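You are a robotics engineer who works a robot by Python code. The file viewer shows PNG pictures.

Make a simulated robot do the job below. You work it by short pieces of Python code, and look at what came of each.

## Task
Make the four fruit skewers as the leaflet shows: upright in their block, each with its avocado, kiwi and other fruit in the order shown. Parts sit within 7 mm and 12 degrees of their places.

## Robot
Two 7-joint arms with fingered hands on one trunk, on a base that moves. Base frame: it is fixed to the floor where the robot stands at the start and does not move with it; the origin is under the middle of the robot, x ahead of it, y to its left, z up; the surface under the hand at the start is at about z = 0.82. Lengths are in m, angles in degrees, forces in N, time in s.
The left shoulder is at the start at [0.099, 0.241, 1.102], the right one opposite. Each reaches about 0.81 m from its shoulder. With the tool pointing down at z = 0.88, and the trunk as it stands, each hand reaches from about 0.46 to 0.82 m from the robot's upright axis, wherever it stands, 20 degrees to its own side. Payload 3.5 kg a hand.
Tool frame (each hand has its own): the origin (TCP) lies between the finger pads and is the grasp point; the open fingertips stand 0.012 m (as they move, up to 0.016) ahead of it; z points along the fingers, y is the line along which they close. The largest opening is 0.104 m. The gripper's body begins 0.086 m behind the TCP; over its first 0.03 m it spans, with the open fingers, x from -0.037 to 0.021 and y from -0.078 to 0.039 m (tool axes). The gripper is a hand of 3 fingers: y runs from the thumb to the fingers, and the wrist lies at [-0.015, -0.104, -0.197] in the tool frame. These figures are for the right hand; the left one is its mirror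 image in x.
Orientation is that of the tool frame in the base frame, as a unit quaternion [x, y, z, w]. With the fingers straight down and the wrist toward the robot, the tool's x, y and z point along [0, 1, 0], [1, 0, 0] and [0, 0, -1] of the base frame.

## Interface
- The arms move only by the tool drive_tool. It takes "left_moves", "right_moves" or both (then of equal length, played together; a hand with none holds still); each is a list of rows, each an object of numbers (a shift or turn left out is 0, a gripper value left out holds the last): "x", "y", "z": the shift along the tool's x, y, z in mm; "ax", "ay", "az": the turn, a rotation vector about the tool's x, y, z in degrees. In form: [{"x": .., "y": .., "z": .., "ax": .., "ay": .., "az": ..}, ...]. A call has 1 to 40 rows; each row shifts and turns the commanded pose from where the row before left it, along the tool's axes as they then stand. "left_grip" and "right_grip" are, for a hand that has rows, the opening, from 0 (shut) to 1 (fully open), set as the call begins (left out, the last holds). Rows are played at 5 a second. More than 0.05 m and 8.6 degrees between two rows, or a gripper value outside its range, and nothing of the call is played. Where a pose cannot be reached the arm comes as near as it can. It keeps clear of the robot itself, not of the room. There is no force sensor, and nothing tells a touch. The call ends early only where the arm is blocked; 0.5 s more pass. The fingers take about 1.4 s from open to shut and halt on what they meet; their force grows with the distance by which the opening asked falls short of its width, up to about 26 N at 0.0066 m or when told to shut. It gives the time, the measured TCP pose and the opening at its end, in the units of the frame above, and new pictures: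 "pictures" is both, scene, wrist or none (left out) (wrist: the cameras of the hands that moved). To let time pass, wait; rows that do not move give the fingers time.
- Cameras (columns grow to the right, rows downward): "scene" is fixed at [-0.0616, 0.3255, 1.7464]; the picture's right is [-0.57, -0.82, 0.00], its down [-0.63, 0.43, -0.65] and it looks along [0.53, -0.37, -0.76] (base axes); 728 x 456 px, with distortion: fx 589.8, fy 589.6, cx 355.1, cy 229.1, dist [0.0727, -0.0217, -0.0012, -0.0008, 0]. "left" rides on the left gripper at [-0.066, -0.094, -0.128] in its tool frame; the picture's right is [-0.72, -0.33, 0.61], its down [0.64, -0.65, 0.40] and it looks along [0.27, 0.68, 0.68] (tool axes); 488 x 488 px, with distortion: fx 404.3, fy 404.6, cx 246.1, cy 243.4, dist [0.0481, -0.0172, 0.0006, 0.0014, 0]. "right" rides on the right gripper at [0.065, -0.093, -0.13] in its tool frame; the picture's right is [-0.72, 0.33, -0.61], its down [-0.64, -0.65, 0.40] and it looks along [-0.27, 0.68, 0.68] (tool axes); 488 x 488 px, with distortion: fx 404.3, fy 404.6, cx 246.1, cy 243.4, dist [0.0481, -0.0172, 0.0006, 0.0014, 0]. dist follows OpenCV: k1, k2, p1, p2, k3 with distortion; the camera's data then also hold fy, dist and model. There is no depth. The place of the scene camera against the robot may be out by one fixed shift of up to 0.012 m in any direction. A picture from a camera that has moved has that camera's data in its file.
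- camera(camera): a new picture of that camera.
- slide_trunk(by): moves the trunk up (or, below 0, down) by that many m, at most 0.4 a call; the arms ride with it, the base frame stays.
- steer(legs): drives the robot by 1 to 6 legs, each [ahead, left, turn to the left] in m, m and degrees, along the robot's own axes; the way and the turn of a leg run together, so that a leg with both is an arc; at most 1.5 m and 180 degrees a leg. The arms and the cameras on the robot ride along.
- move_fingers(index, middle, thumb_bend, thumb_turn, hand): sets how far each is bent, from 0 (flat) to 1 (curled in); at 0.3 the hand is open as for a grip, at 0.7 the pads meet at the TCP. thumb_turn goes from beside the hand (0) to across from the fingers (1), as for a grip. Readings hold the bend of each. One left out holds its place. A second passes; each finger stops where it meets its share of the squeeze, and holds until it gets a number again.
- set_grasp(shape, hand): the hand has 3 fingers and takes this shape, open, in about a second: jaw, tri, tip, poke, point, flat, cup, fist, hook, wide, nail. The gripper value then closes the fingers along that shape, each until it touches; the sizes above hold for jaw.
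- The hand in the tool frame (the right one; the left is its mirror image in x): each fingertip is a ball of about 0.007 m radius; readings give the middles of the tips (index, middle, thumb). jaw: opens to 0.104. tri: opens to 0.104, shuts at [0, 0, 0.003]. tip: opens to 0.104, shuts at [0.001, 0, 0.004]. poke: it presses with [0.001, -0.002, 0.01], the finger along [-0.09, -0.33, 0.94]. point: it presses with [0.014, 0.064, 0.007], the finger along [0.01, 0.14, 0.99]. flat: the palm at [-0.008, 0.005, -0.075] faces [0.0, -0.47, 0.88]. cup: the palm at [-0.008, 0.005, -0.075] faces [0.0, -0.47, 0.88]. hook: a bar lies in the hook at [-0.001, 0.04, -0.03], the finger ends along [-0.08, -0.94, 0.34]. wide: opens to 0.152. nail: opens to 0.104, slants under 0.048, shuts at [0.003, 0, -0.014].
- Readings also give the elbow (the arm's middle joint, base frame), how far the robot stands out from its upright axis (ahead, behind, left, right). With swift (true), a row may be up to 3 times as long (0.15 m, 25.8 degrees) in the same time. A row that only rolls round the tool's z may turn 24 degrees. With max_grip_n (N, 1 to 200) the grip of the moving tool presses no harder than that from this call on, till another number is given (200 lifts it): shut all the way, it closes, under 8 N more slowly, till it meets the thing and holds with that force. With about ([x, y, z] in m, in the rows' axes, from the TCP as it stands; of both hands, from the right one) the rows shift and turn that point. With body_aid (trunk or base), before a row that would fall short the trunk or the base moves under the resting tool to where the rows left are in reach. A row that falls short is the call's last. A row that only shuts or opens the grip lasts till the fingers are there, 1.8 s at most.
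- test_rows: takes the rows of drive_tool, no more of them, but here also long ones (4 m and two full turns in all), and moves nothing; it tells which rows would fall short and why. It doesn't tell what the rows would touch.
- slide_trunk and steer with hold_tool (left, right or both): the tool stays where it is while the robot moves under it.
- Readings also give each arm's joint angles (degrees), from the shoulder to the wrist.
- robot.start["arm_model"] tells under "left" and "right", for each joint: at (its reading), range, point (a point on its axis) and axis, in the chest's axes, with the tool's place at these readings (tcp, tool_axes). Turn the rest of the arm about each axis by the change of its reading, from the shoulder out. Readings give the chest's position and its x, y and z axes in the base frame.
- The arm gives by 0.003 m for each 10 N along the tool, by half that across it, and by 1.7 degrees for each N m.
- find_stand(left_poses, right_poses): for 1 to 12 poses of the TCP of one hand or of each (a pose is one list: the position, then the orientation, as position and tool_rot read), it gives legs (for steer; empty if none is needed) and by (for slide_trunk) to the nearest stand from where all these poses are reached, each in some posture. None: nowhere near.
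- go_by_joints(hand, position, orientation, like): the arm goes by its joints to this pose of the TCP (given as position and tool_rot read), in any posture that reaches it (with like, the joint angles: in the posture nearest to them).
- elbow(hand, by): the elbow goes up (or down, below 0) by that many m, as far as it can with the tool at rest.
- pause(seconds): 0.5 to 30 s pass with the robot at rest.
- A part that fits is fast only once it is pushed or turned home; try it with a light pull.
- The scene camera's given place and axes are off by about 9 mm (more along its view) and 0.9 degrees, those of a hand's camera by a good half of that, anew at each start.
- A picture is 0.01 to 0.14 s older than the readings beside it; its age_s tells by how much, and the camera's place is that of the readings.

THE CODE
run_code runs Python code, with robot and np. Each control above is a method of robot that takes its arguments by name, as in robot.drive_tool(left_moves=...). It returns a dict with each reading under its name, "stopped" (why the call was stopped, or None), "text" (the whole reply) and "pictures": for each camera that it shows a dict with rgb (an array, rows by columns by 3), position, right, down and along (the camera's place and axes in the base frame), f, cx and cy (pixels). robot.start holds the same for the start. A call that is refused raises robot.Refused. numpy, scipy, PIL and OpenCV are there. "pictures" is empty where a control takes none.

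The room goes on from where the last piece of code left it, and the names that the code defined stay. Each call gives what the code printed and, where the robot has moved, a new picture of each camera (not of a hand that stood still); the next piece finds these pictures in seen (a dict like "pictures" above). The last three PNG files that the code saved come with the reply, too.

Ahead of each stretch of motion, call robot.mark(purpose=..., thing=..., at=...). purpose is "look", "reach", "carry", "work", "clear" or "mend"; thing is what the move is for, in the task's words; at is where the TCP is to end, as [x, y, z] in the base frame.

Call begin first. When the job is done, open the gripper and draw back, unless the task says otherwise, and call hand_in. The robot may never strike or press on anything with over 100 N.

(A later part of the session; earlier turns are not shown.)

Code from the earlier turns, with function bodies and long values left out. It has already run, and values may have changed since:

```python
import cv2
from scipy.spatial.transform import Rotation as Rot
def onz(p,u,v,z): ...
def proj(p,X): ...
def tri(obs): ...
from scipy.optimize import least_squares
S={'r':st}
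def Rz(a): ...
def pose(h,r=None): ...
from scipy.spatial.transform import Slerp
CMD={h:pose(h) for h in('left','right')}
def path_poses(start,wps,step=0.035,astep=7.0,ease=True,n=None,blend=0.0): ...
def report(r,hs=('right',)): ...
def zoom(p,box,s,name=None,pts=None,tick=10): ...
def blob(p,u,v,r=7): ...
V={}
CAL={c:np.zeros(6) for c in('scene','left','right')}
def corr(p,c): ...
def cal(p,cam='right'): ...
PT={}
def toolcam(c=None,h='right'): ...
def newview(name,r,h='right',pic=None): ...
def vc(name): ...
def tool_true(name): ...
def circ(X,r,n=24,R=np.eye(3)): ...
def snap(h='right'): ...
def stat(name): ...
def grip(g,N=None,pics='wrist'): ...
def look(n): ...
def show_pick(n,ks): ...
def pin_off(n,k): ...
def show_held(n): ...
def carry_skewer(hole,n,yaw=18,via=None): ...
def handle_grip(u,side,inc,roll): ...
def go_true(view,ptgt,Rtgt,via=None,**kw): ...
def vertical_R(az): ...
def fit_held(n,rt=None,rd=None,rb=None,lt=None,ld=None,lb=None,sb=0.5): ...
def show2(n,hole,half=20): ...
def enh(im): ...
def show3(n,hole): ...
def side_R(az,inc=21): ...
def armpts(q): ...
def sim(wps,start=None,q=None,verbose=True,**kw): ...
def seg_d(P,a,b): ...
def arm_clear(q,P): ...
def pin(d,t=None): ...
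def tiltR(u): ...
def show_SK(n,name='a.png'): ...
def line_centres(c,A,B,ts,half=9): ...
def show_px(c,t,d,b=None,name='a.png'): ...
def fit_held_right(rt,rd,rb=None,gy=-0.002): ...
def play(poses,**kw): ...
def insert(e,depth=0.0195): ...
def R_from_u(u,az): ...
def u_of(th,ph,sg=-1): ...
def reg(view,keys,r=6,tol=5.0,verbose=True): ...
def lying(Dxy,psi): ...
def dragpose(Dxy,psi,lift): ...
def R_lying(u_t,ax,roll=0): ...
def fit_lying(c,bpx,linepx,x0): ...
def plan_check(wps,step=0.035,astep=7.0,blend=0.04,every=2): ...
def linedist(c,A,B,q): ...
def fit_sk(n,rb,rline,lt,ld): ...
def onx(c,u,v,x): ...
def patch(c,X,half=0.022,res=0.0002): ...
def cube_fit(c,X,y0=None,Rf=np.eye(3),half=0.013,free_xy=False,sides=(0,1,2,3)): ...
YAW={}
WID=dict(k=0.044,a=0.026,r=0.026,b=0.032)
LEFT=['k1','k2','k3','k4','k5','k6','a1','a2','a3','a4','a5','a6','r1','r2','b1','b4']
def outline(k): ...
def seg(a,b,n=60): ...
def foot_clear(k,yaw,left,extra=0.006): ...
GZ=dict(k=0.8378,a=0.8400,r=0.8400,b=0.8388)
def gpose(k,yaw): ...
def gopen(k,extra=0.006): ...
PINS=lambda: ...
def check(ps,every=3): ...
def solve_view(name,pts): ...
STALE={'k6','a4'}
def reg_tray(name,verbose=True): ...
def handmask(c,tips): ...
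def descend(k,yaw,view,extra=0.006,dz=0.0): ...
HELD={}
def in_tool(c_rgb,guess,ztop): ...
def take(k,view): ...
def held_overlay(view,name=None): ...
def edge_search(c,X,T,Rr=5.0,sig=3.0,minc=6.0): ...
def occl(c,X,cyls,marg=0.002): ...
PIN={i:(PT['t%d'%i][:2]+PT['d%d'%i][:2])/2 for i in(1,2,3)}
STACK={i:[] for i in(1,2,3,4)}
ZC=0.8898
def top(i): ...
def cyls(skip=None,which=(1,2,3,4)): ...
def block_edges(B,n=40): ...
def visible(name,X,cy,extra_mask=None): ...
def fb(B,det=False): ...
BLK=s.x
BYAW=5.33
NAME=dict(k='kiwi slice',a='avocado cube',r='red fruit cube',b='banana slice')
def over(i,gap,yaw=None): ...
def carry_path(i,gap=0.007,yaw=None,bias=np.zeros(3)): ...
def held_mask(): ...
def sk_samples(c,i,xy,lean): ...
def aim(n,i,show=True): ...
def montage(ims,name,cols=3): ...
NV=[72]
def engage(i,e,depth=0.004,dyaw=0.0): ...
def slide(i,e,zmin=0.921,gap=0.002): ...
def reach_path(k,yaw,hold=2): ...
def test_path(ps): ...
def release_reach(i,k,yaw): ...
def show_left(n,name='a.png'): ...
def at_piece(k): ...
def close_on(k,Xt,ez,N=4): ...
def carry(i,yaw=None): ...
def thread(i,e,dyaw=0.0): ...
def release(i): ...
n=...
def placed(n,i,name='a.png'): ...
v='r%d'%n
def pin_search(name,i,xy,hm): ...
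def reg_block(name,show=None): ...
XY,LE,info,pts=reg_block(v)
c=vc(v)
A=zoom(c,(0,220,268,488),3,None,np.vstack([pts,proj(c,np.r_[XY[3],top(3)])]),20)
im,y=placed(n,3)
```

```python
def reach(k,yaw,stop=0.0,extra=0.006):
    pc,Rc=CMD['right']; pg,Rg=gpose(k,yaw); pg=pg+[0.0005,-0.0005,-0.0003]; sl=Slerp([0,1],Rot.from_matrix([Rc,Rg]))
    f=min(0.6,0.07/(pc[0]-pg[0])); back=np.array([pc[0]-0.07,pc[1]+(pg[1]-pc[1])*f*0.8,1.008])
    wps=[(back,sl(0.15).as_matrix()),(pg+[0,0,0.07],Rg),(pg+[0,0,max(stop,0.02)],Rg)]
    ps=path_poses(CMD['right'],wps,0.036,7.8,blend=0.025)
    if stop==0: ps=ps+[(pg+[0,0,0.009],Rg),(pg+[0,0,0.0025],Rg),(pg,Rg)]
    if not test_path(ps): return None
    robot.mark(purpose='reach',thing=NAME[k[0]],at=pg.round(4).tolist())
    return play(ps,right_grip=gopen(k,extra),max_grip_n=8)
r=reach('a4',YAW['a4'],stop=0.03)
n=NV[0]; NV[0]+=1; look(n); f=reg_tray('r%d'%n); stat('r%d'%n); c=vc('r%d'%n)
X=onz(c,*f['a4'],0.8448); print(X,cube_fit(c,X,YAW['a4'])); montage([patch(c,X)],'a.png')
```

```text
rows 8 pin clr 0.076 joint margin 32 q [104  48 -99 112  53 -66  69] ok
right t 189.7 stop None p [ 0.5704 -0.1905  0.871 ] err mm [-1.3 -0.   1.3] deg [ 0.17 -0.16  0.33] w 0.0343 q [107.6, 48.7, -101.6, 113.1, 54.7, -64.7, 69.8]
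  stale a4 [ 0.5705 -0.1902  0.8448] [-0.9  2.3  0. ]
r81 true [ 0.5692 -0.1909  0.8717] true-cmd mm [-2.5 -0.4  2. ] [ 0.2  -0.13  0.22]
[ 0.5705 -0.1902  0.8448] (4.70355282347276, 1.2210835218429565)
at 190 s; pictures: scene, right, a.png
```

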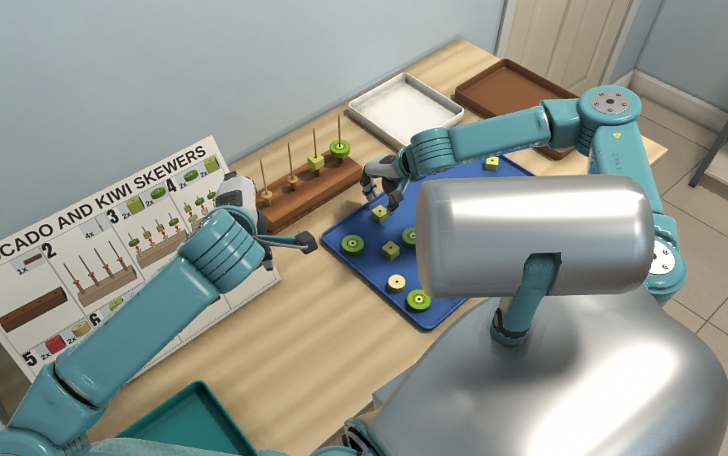

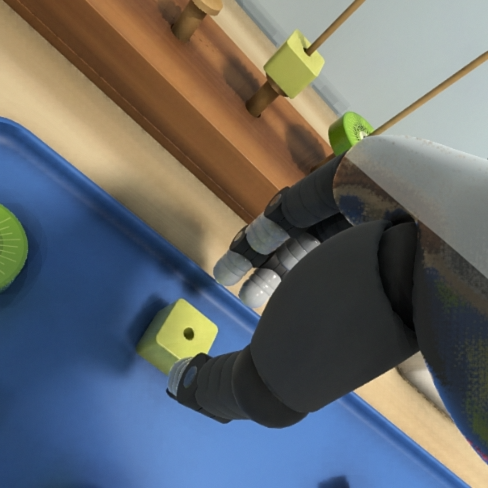

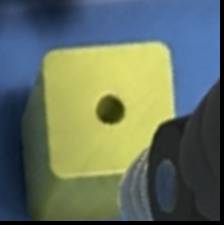

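```python
XY,LE,info,pts=reg_block('r81'); print(info); stat('r81'); c=vc('r81'); X=onz(c,*f['a4'],0.8448); print(X); PT['a4']=X; STALE.discard('a4'); YAW['a4']=4.7
def at_piece(k):
    n=NV[0]; NV[0]+=1; name='r%d'%n; newview(name,S['r'],'right',snap('right'))
    if PT[k][0]>0.53 and PT[k][1]>-0.35:
        reg_block(name); c=vc(name); f={k:blob(c,*proj(c,PT[k]),11)[:2]}
    else: f=reg_tray(name)
    p,R=stat(name); X=onz(vc(name),*f[k],PT[k][2]) if k in f else PT[k]; Xt=R.T@(X-p); print('piece in tool',Xt.round(4),'seen',k in f,'TCP z err',round(p[2]-GZ[k[0]],4)); return Xt,p[2]-GZ[k[0]]
def take(k,view,ztop=None):
    LEFT.remove(k)
    if PT[k][0]>0.53 and PT[k][1]>-0.35: reg_block(view)
    else: reg_tray(view,False)
    p,R=stat(view); zt=p[2]-PT[k][2]
    if ztop is not None: zt=(zt+ztop)/2
    X,b=in_tool(V[view]['p']['rgb'],[-0.0025,0],zt); T=np.array(V[view]['r']['right_fingertips'])
    HELD.clear(); HELD.update(k=k,X=X,px=np.array(b[:2])); print('hole in tool',X.round(4),[float(x) for x in b],'pad mid y',((T[0,1]+T[1,1])/2+T[2,1]).round(4)/2)
    if k[0] in 'ar':
        tc=dict(toolcam()); tc['rgb']=V[view]['p']['rgb']; HELD['yaw']=cube_fit(tc,X,0,sides=(0,1))[0]; print('yaw in tool',round(HELD['yaw'],1))
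    gap=(T[0,1]+T[1,1])/2-T[2,1]-0.014; assert WID[k[0]]-0.009<gap<WID[k[0]]+0.0015 and 9<b[2]<16 and np.hypot(X[0]+0.0025,X[1])<0.005,(gap,b)
def close_on(k,Xt,ez,N=4):
    assert abs(Xt[0]+0.0025)<0.0045 and abs(Xt[1])<0.0045
    pc,Rc=CMD['right']; d=np.array([Xt[0]+0.0025,Xt[1],ez]); d[np.abs(d)<np.array([0.002,0.0025,0.0012 if k[0]=='k' else 0.002])]=0
    if d.any():
        print('adjust',d.round(4)); play([(pc+Rc@d,Rc)])
    r=grip(0,N=N,pics=None); n=NV[0]; NV[0]+=1; name='r%d'%n; newview(name,r,'right',snap('right')); take(k,name,None if d[2] else Xt[2]); held_overlay(name,'b.png'); return n
def grip(g,N=None,pics='wrist'):
    kw={} if N is None else dict(max_grip_n=N)
    if pics: kw['pictures']=pics
    r=robot.drive_tool(right_moves=[dict(x=0.0)],right_grip=float(g),**kw); S['r']=r; report(r); print('tips',r['right_fingertips'],r['right_bend']); return r
r=descend('a4',YAW['a4'],'r81'); Xt,ez=at_piece('a4'); n=close_on('a4',Xt,ez)
e=carry(2)
```

```text
{'blk': (62, 0.03), 3: (15, 0.2), 4: (27, 0.23)}
r81 true [ 0.5693 -0.1906  0.8717] true-cmd mm [-2.4 -0.2  2. ] [ 0.2  -0.11  0.24]
[ 0.5705 -0.1899  0.8448]
right t 191.0 stop None p [ 0.5735 -0.1852  0.8395] err mm [0.8 2.1 1.5] deg [ 0.17 -0.16  0.24] w 0.0343 q [103.2, 47.1, -102.5, 110.9, 49.9, -62.4, 71.8]
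r82 true [ 0.5732 -0.1861  0.8392] true-cmd mm [0.6 1.2 1.1] [ 0.18 -0.1   0.16]
piece in tool [-0.0033 -0.0031 -0.0056] seen True TCP z err -0.0008
adjust [ 0.     -0.0031  0.    ]
right t 191.5 stop None p [ 0.5702 -0.1865  0.8378] err mm [ 0.6  1.  -0.2] deg [ 0.17 -0.16  0.24] w 0.0343 q [103.1, 47.4, -102.5, 111.7, 49.5, -62.8, 72.3]
right t 192.6 stop None p [ 0.5701 -0.1865  0.8377] err mm [ 0.5  1.  -0.3] deg [ 0.17 -0.16  0.24] w 0.0214 q [103.1, 47.4, -102.5, 111.7, 49.5, -62.8, 72.3]
tips [[0.0057, 0.0174, 0.0037], [-0.0114, 0.0194, 0.0041], [-0.0003, -0.0194, 0.0026]] [0.62, 0.61, 0.62, 1.0]
r83 true [ 0.5706 -0.1862  0.8381] true-cmd mm [1.1 1.3 0.1] [ 0.15 -0.15  0.1 ]
hole in tool [-0.0043 -0.0003 -0.0062] [238.22, 323.11, 12.3] pad mid y -0.0005
yaw in tool -1.2
rows 14 pin clr 0.071 joint margin 32 q [115  10 -92  54  75 -70  43] ok
right t 196.7 stop None p [ 0.7137 -0.0676  1.0079] err mm [-0.8  1.2  0.4] deg [ 0.09 -0.24  0.13] w 0.0184 q [115.6, 9.8, -92.6, 54.1, 75.7, -68.8, 43.4]
[[0.0057, 0.0174, 0.0037], [-0.0114, 0.0194, 0.0041], [-0.0001, -0.0188, 0.0043]]
hole moved px [-0.2 -0.3] X [-0.0042 -0.0003 -0.0062] fit {'blk': (45, 0.04), 1: (53, 0.23), 2: (52, 0.16), 3: (16, 0.18)} true-cmd [-0.7  0.3  0.8] D [-0.1  0.1 -0.1]
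pin shift mm [-0.3 -0.5] lean [-0.03 -0.07] ERR mm [0.2 1.  7.3] cube yaw 6.1
at 197 s; pictures: scene, right, b.png, a.png
```

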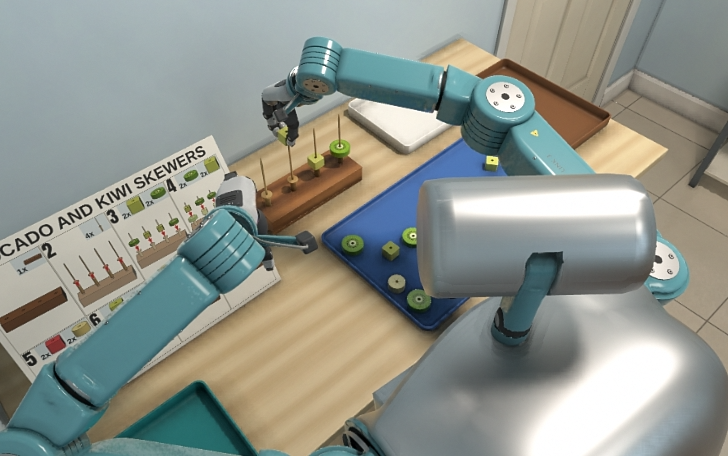

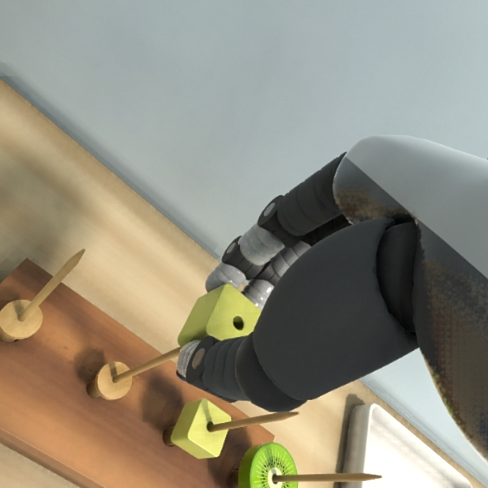

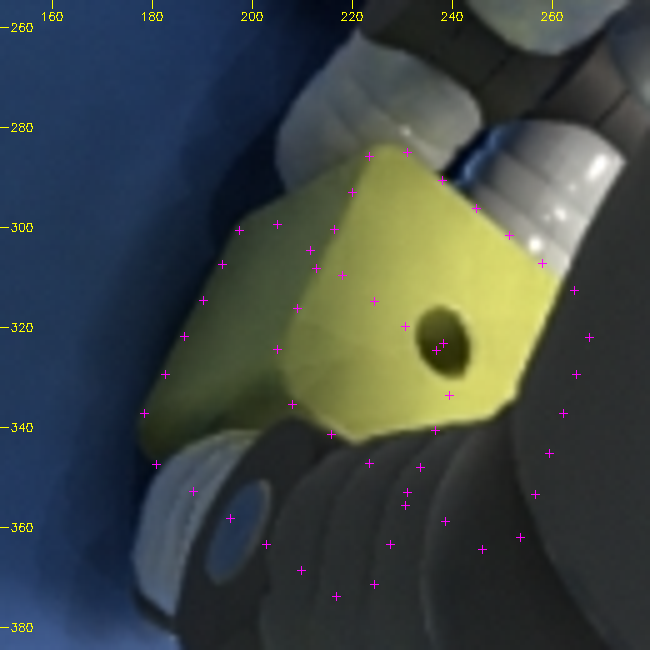

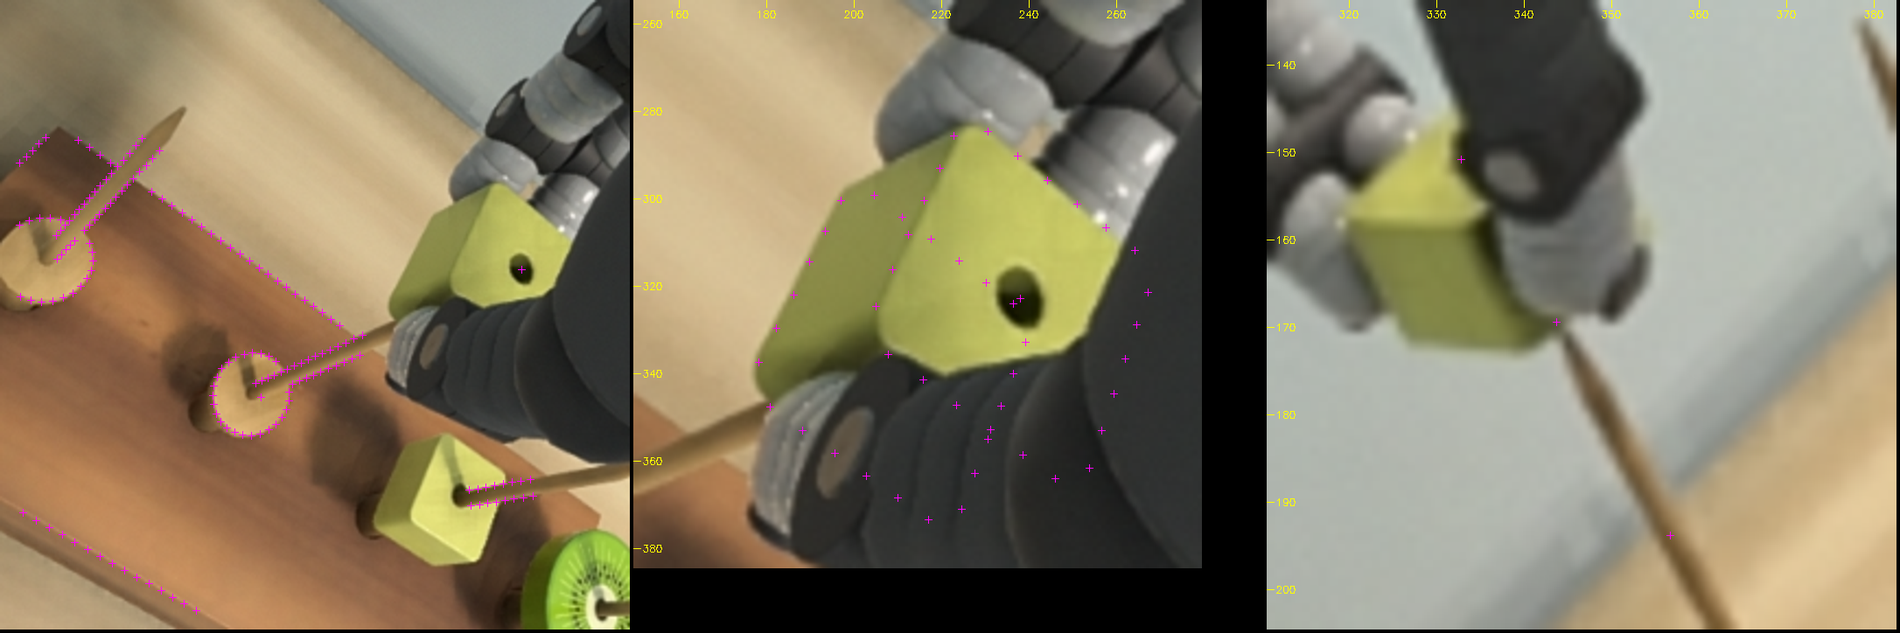

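```python
MEAN=np.array([-0.0006,0.0006,0.0003])
def damp(e):
    name='r%d'%(NV[0]-1); p,_=tool_true(name); d=(p-V[name]['cmd'][0])-MEAN; return e-0.6*d
def thread(i,e,dyaw=0.0):
    assert np.hypot(*e[:2])<0.005 and 0.003<e[2]<0.012
    px0=HELD['px'].copy(); n=engage(i,damp(e),dyaw=dyaw); e=aim(n,i); moved=np.linalg.norm(HELD['px']-px0)
    if moved>2.5 or np.hypot(*e[:2])>0.0022: print('STOP: moved',moved); return None
    PIN[i]=HELD['XY'][i].copy(); n=slide(i,damp(e)); return n
def finish(i,e,dyaw=0.0):
    n=thread(i,e,dyaw)
    if n is None: return None
    A=held_overlay('r%d'%n); n=release(i); im,y=placed(n,i); montage([A,im,zoom(vc('l%d'%n),(290,85,480,300),3,None,None,0)],'b.png'); return n
n=finish(2,e)
```

```text
right t 197.7 stop None p [ 0.7141 -0.0693  0.9964] err mm [-0.2  0.7 -0.1] deg [ 0.17 -0.16  0.13] w 0.0194 q [114.5, 10.5, -92.9, 55.3, 74.7, -68.0, 44.4]
hole moved px [-0.8 -0.9] X [-0.0037 -0.0002 -0.0062] fit {'blk': (46, 0.08), 1: (57, 0.27), 2: (46, 0.11), 3: (12, 0.23), 4: (3, 0.3)} true-cmd [-0.3  0.7  0.2] D [-0.2  0.1 -0.2]
pin shift mm [-0.2 -0.4] lean [-0.04 -0.06] ERR mm [ 0.3  0.7 -4.3] cube yaw 5.6
slide 0.0758 left to fall 0.0174
right t 200.0 stop None p [ 0.7149 -0.0689  0.9214] err mm [0.7 1.5 0.7] deg [ 0.17 -0.16  0.13] w 0.0193 q [107.6, 11.9, -96.2, 59.0, 69.1, -61.7, 49.9]
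right t 202.9 stop None p [ 0.7143 -0.0691  1.0122] err mm [0.1 1.3 2.2] deg [ 0.17 -0.16  0.13] w 0.0376 q [114.6, 9.6, -90.2, 53.4, 74.0, -70.0, 42.6]
skewer 2 shift [0. 0.] lean [-0.04 -0.07]
cube yaw 7.9 off 2.6
at 203 s; pictures: scene, right, a.png, b.png
```

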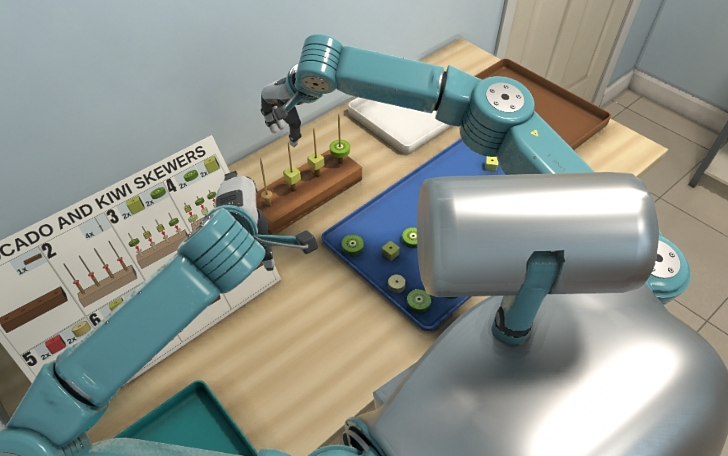

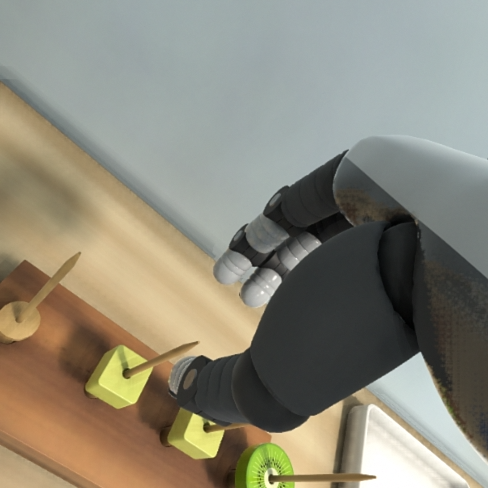

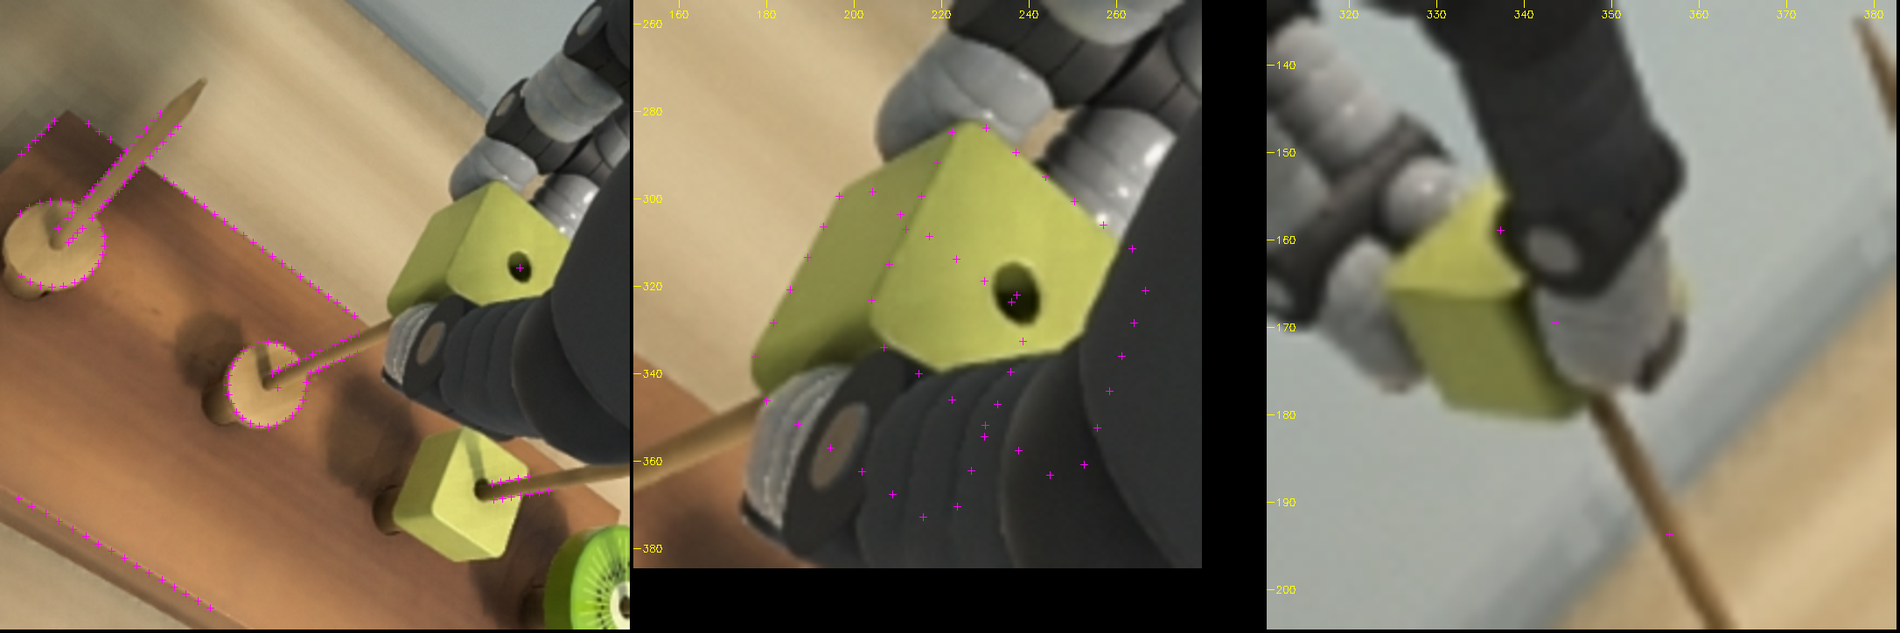

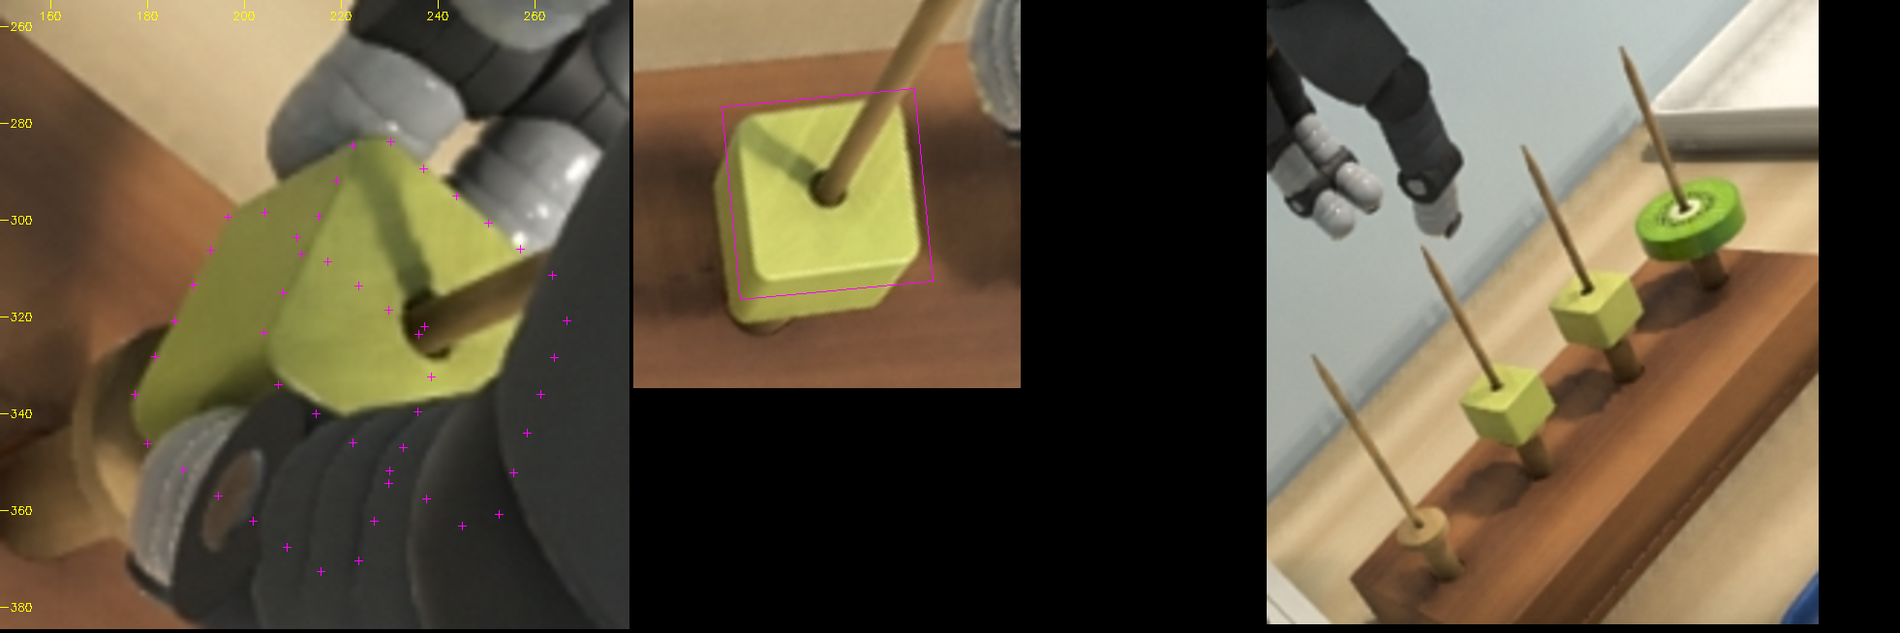

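```python
def fetch(k,yaw,i,extra=0.006,pyaw=None):
    r=reach(k,yaw,extra=extra); assert r is not None and not r['stopped'] and 'out of reach' not in r['text']
    Xt,ez=at_piece(k); n=close_on(k,Xt,ez); return carry(i,pyaw)
print(foot_clear('k4',5,LEFT))
e=fetch('k4',5,1)
```

```text
(22, 'a6')
rows 12 pin clr 0.076 joint margin 29 q [ 102   34 -102  114   46  -73   85] ok
right t 205.8 stop None p [ 0.5408 -0.0962  0.839 ] err mm [0.2 0.5 1.5] deg [ 0.    0.   -0.06] w 0.054 q [104.0, 33.2, -104.2, 113.6, 47.4, -71.4, 86.7]
r88 true [ 0.5409 -0.0963  0.8397] true-cmd mm [0.3 0.4 2.2] [ 0.01  0.   -0.21]
piece in tool [-0.0018 -0.0011  0.0027] seen True TCP z err 0.0019
adjust [0.     0.     0.0019]
right t 206.2 stop None p [ 0.5406 -0.0966  0.8377] err mm [0.  0.1 2.1] deg [ 0.    0.   -0.06] w 0.054 q [103.8, 33.1, -104.3, 113.6, 47.0, -71.4, 86.9]
right t 207.6 stop None p [ 0.5406 -0.0966  0.8378] err mm [0.  0.1 2.2] deg [ 0.    0.   -0.06] w 0.0377 q [103.8, 33.1, -104.3, 113.6, 47.0, -71.4, 86.9]
tips [[0.0058, 0.0248, 0.0038], [-0.011, 0.025, 0.0039], [-0.0002, -0.0274, 0.0025]] [0.57, 0.56, 0.54, 1.0]
r89 true [ 0.5407 -0.0962  0.8371] true-cmd mm [0.1 0.5 1.5] [ 0.05 -0.03 -0.19]
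hole in tool [-0.0025 -0.0014  0.0001] [225.02, 326.52, 12.1] pad mid y -0.00125
rows 14 pin clr 0.069 joint margin 21 q [114  -1 -91  44  74 -70  43] ok
right t 210.7 stop None p [ 0.7085 -0.0052  1.0057] err mm [-1.3  1.6 -0.1] deg [-0.24 -0.09  0.1 ] w 0.0365 q [114.4, -1.0, -90.4, 44.4, 73.7, -69.9, 43.2]
[[0.0069, 0.0237, 0.0041], [-0.0116, 0.0237, 0.0043], [-0.0002, -0.0274, 0.0025]]
hole moved px [1.8 0.2] X [-0.0033 -0.0009  0.0001] fit {'blk': (70, 0.06), 1: (52, 0.31), 2: (9, 0.42)} true-cmd [-0.8  0.7  1. ] D [ 1.  -0.  -0.1]
pin shift mm [-0.4  0.7] lean [ 0.05 -0.11] ERR mm [ 0.6 -0.7  7.5] cube yaw None
at 211 s; pictures: scene, right, b.png, a.png
```

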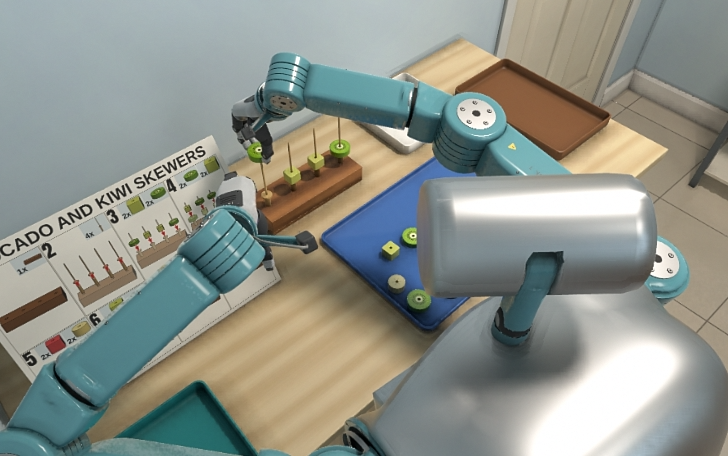

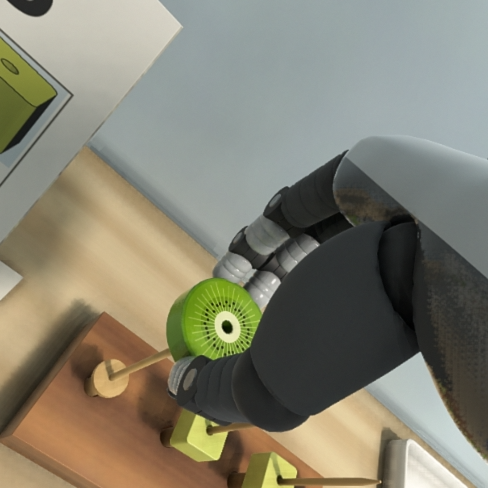

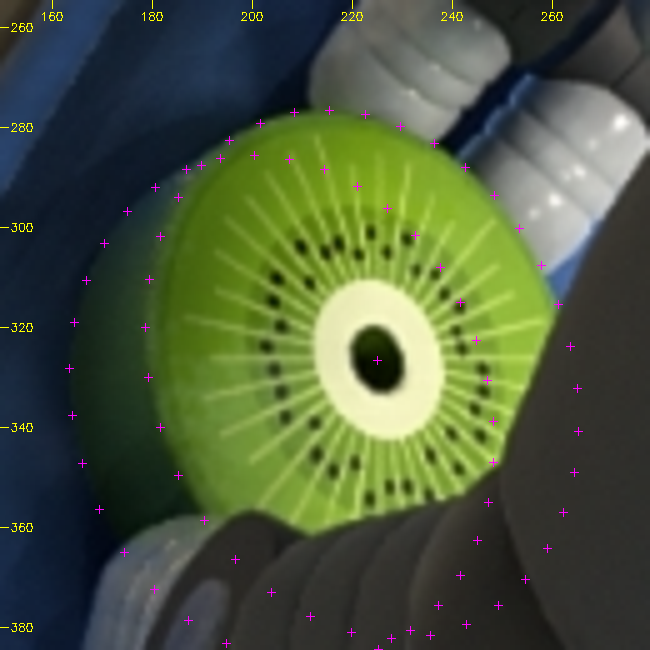

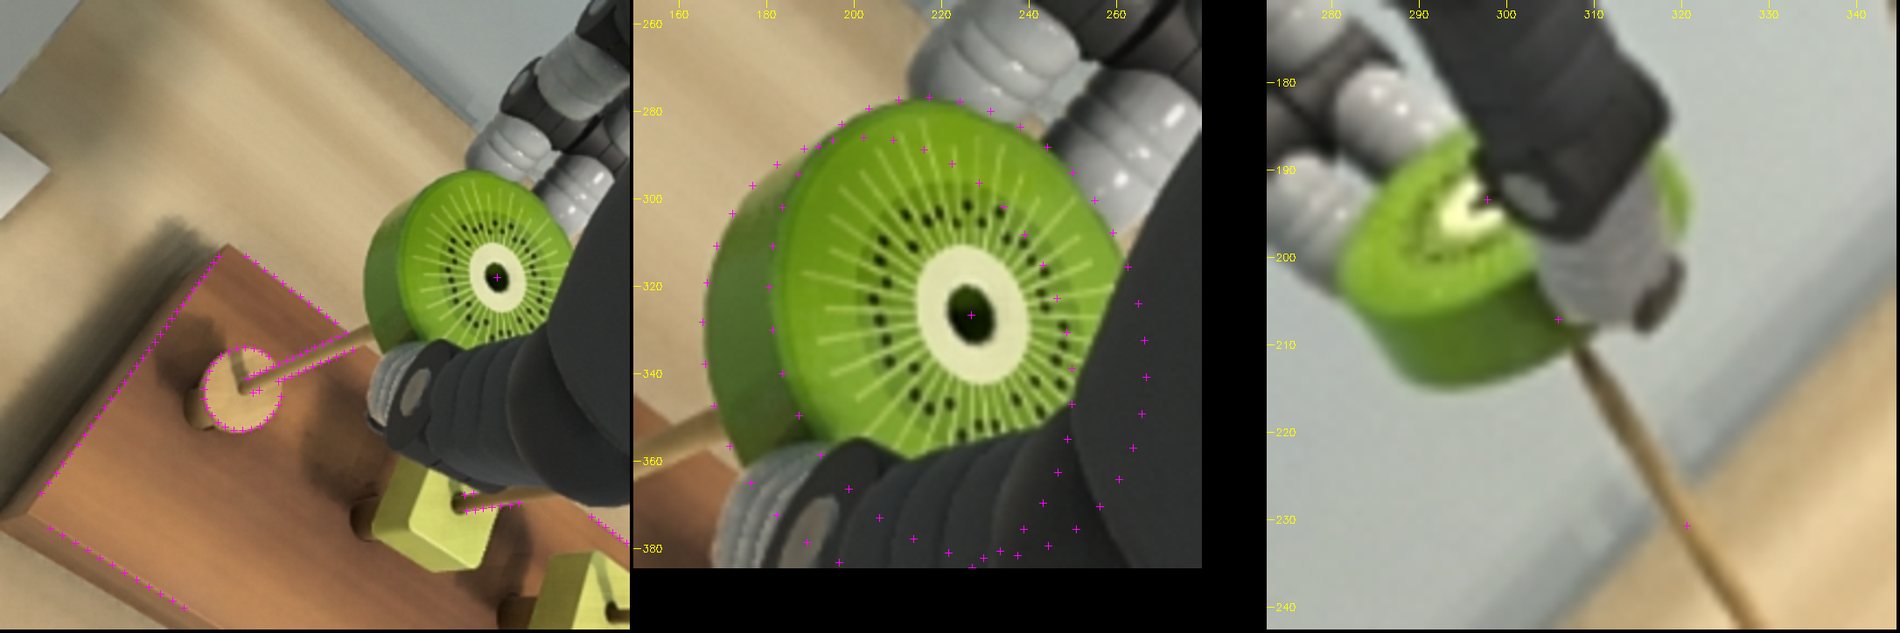

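```python
c=vc('r%d'%(NV[0]-1)); print(c['position'],proj(c,np.array([[0.70,0.065,1.08],[0.665,0.063,1.015],[0.63,0.06,0.95]])))
sc=cal(seen['scene'],'scene')
X,res=tri([(c,183,28),(sc,214,136)]); print(X,res)
A=X; B=onz(sc,282,276,0.82); print(B)
for z in (1.136,1.09,1.05):
    P=np.r_[c['position'][:2],z]; print(z,seg_d(P[None],A,B))
```

```text
[0.6121 0.0451 1.1393] [[ 179.487    68.646 ]
 [   5.9383  263.6042]
 [-120.7093  408.2899]]
[0.6992 0.0698 1.0873] [array([-4. ,  1.8]), array([-0.1, -0.6])]
[0.5648 0.0508 0.82  ]
1.136 [0.1028]
1.09 [0.0822]
1.05 [0.0643]
at 211 s; pictures: none, as the robot has not moved
```

```python
n=finish(1,e); print(STACK)
```

```text
right t 212.1 stop None p [ 0.7082 -0.0052  0.9951] err mm [-0.9  0.8  0.4] deg [-0.15 -0.17  0.1 ] w 0.0365 q [113.3, -0.3, -90.8, 46.2, 72.6, -69.2, 44.7]
hole moved px [0. 0.] X [-0.0032 -0.0009  0.0001] fit {'blk': (68, 0.12), 1: (44, 0.24)} true-cmd [-0.8  0.3  0.1] D [ 0.4 -0.7  0.8]
pin shift mm [-0.3  0.6] lean [ 0.05 -0.11] ERR mm [-0.1 -0.3 -4.4] cube yaw None
slide 0.074 left to fall 0.0191
right t 213.5 stop None p [ 0.7104 -0.0065  0.9206] err mm [ 1.3 -0.5 -0.2] deg [-0.24 -0.09  0.1 ] w 0.0348 q [107.3, 1.4, -95.6, 50.4, 69.0, -62.9, 50.4]
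right t 216.9 stop None p [ 0.7079 -0.0066  1.009 ] err mm [-1.2 -0.6 -1. ] deg [-0.15 -0.17  0.1 ] w 0.0568 q [115.4, -0.9, -91.9, 44.6, 75.3, -69.6, 43.4]
skewer 1 shift [ 0.4 -0.6] lean [0.03 0.04]
{1: ['k4'], 2: ['a4'], 3: ['a2'], 4: ['k1']}
at 217 s; pictures: scene, right, a.png, b.png
```

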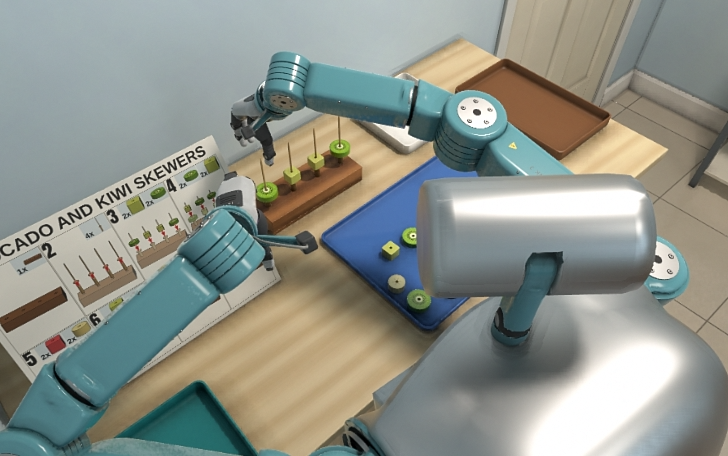

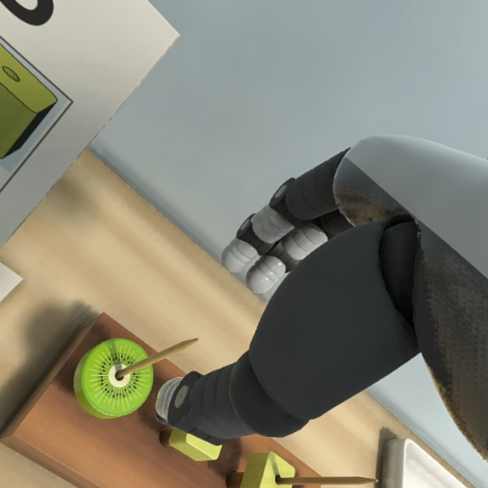

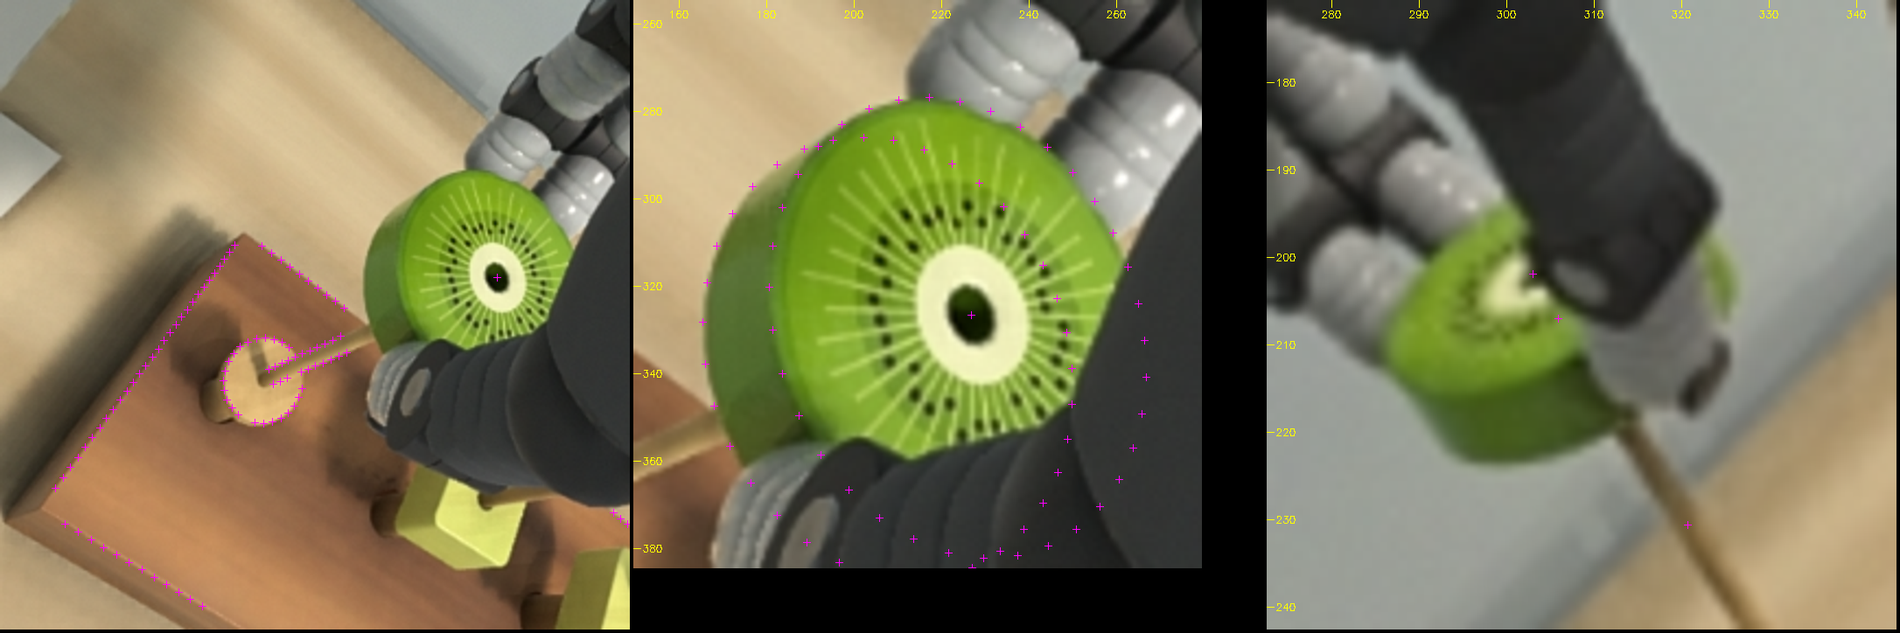

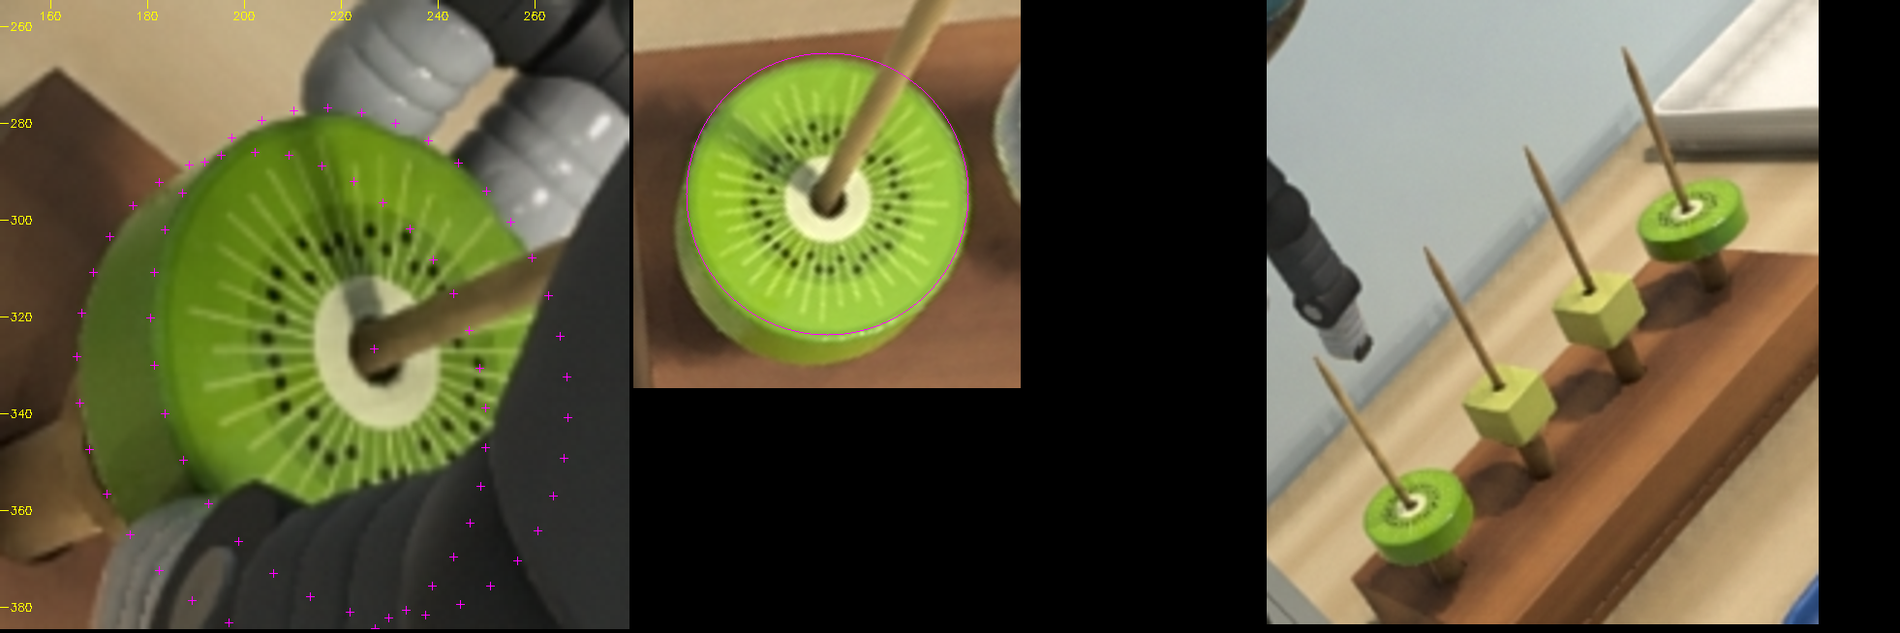

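```python
def thread(i,e,dyaw=0.0):
    assert np.hypot(*e[:2])<0.005 and 0.003<e[2]<0.012
    px0=HELD['px'].copy(); n=engage(i,damp(e),dyaw=dyaw); e=aim(n,i,show=False); moved=np.linalg.norm(HELD['px']-px0)
    if moved>2.5 or np.hypot(*e[:2])>0.0022: print('STOP: moved',moved); aim(n,i); return None
    PIN[i]=HELD['XY'][i].copy(); n=slide(i,damp(e)); return n
def close_on(k,Xt,ez,N=4):
    assert abs(Xt[0]+0.0025)<0.0045 and abs(Xt[1])<0.0045
    pc,Rc=CMD['right']; d=np.array([Xt[0]+0.0025,Xt[1],ez]); d[np.abs(d)<np.array([0.0025,0.003,0.0015 if k[0]=='k' else 0.0025])]=0
    if d.any():
        print('adjust',d.round(4)); play([(pc+Rc@d*0.8,Rc)])
    r=grip(0,N=N,pics=None); n=NV[0]; NV[0]+=1; name='r%d'%n; newview(name,r,'right',snap('right')); take(k,name,None if d[2] else Xt[2]); return n
def finish(i,e,dyaw=0.0):
    n=thread(i,e,dyaw); assert n is not None
    A=cv2.resize(held_overlay('r%d'%n),(400,400)); n=release(i); im,y=placed(n,i); montage([A,im,zoom(vc('l%d'%n),(290,85,480,300),2,None,None,0)],'b.png')
    c=vc('r%d'%n); k=STACK[i][-1][0]; P=proj(c,circ(np.r_[PIN[i],top(i)],0.0105 if k in 'ar' else WID[k]/2-0.004,24)).round().astype(int); col=np.median(np.asarray(c['rgb'])[P[:,1],P[:,0]],0); print('top colour',col,STACK)
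    assert (col[0]>1.4*col[1]) if k=='r' else (col[1]>0.9*col[0]); assert y is None or abs(y-BYAW)<8
    return n
def report(r,hs=('right',)):
    for h in hs:
        p,R=pose(h,r); print('t',r['clock'],r['stopped'] or '','p',p,'err',np.round((p-CMD[h][0])*1000,1),'w',r[h+'_width'])
e=fetch('a6',YAW['a6'],1)
```

```text
rows 14 pin clr 0.076 joint margin 12 q [ 104   47 -105  131   43  -72   84] ok
t 220.2  p [ 0.4827 -0.1447  0.8385] err [ 0.7  1.2 -1.2] w 0.038
skip k3 9.2 20.8 5.4
{'a6': [-1.5, 1.2], 'b1': [1.8, -0.6]}
r94 true [ 0.4839 -0.1459  0.8381] true-cmd mm [ 1.9  0.  -1.6] [-0.05 -0.13 -0.28]
piece in tool [-0.002  -0.0013 -0.0069] seen True TCP z err -0.0019
t 222.2  p [ 0.4806 -0.1458  0.8396] err [-1.4  0.1 -0.1] w 0.0206
tips [[0.0063, 0.0161, 0.0042], [-0.0112, 0.0163, 0.0042], [0.0005, -0.0212, 0.0033]] [0.63, 0.63, 0.61, 1.0]
r95 true [ 0.4837 -0.1461  0.8404] true-cmd mm [ 1.7 -0.2  0.7] [-0.16 -0.26 -0.25]
hole in tool [-0.0024 -0.002  -0.0057] [232.8, 323.94, 12.6] pad mid y -0.0025
yaw in tool 2.1
rows 15 pin clr 0.071 joint margin 13 q [115  -1 -91  43  76 -69  40] ok
t 225.7  p [ 0.7095 -0.0056  1.008 ] err [-0.9  1.1  0. ] w 0.02
[[0.0063, 0.0161, 0.0042], [-0.0112, 0.0163, 0.0042], [0.0006, -0.0212, 0.0024]]
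hole moved px [-0.4  0.2] X [-0.0023 -0.0022 -0.0057] fit {'blk': (69, 0.08), 1: (25, 0.17), 2: (20, 0.23)} true-cmd [-0.3  1.1 -0.5] D [-0.5 -0.1  0.1]
pin shift mm [0.1 0.2] lean [-0.01 -0.  ] ERR mm [-0.1  1.   6. ] cube yaw 6.0
at 226 s; pictures: scene, right, a.png
```

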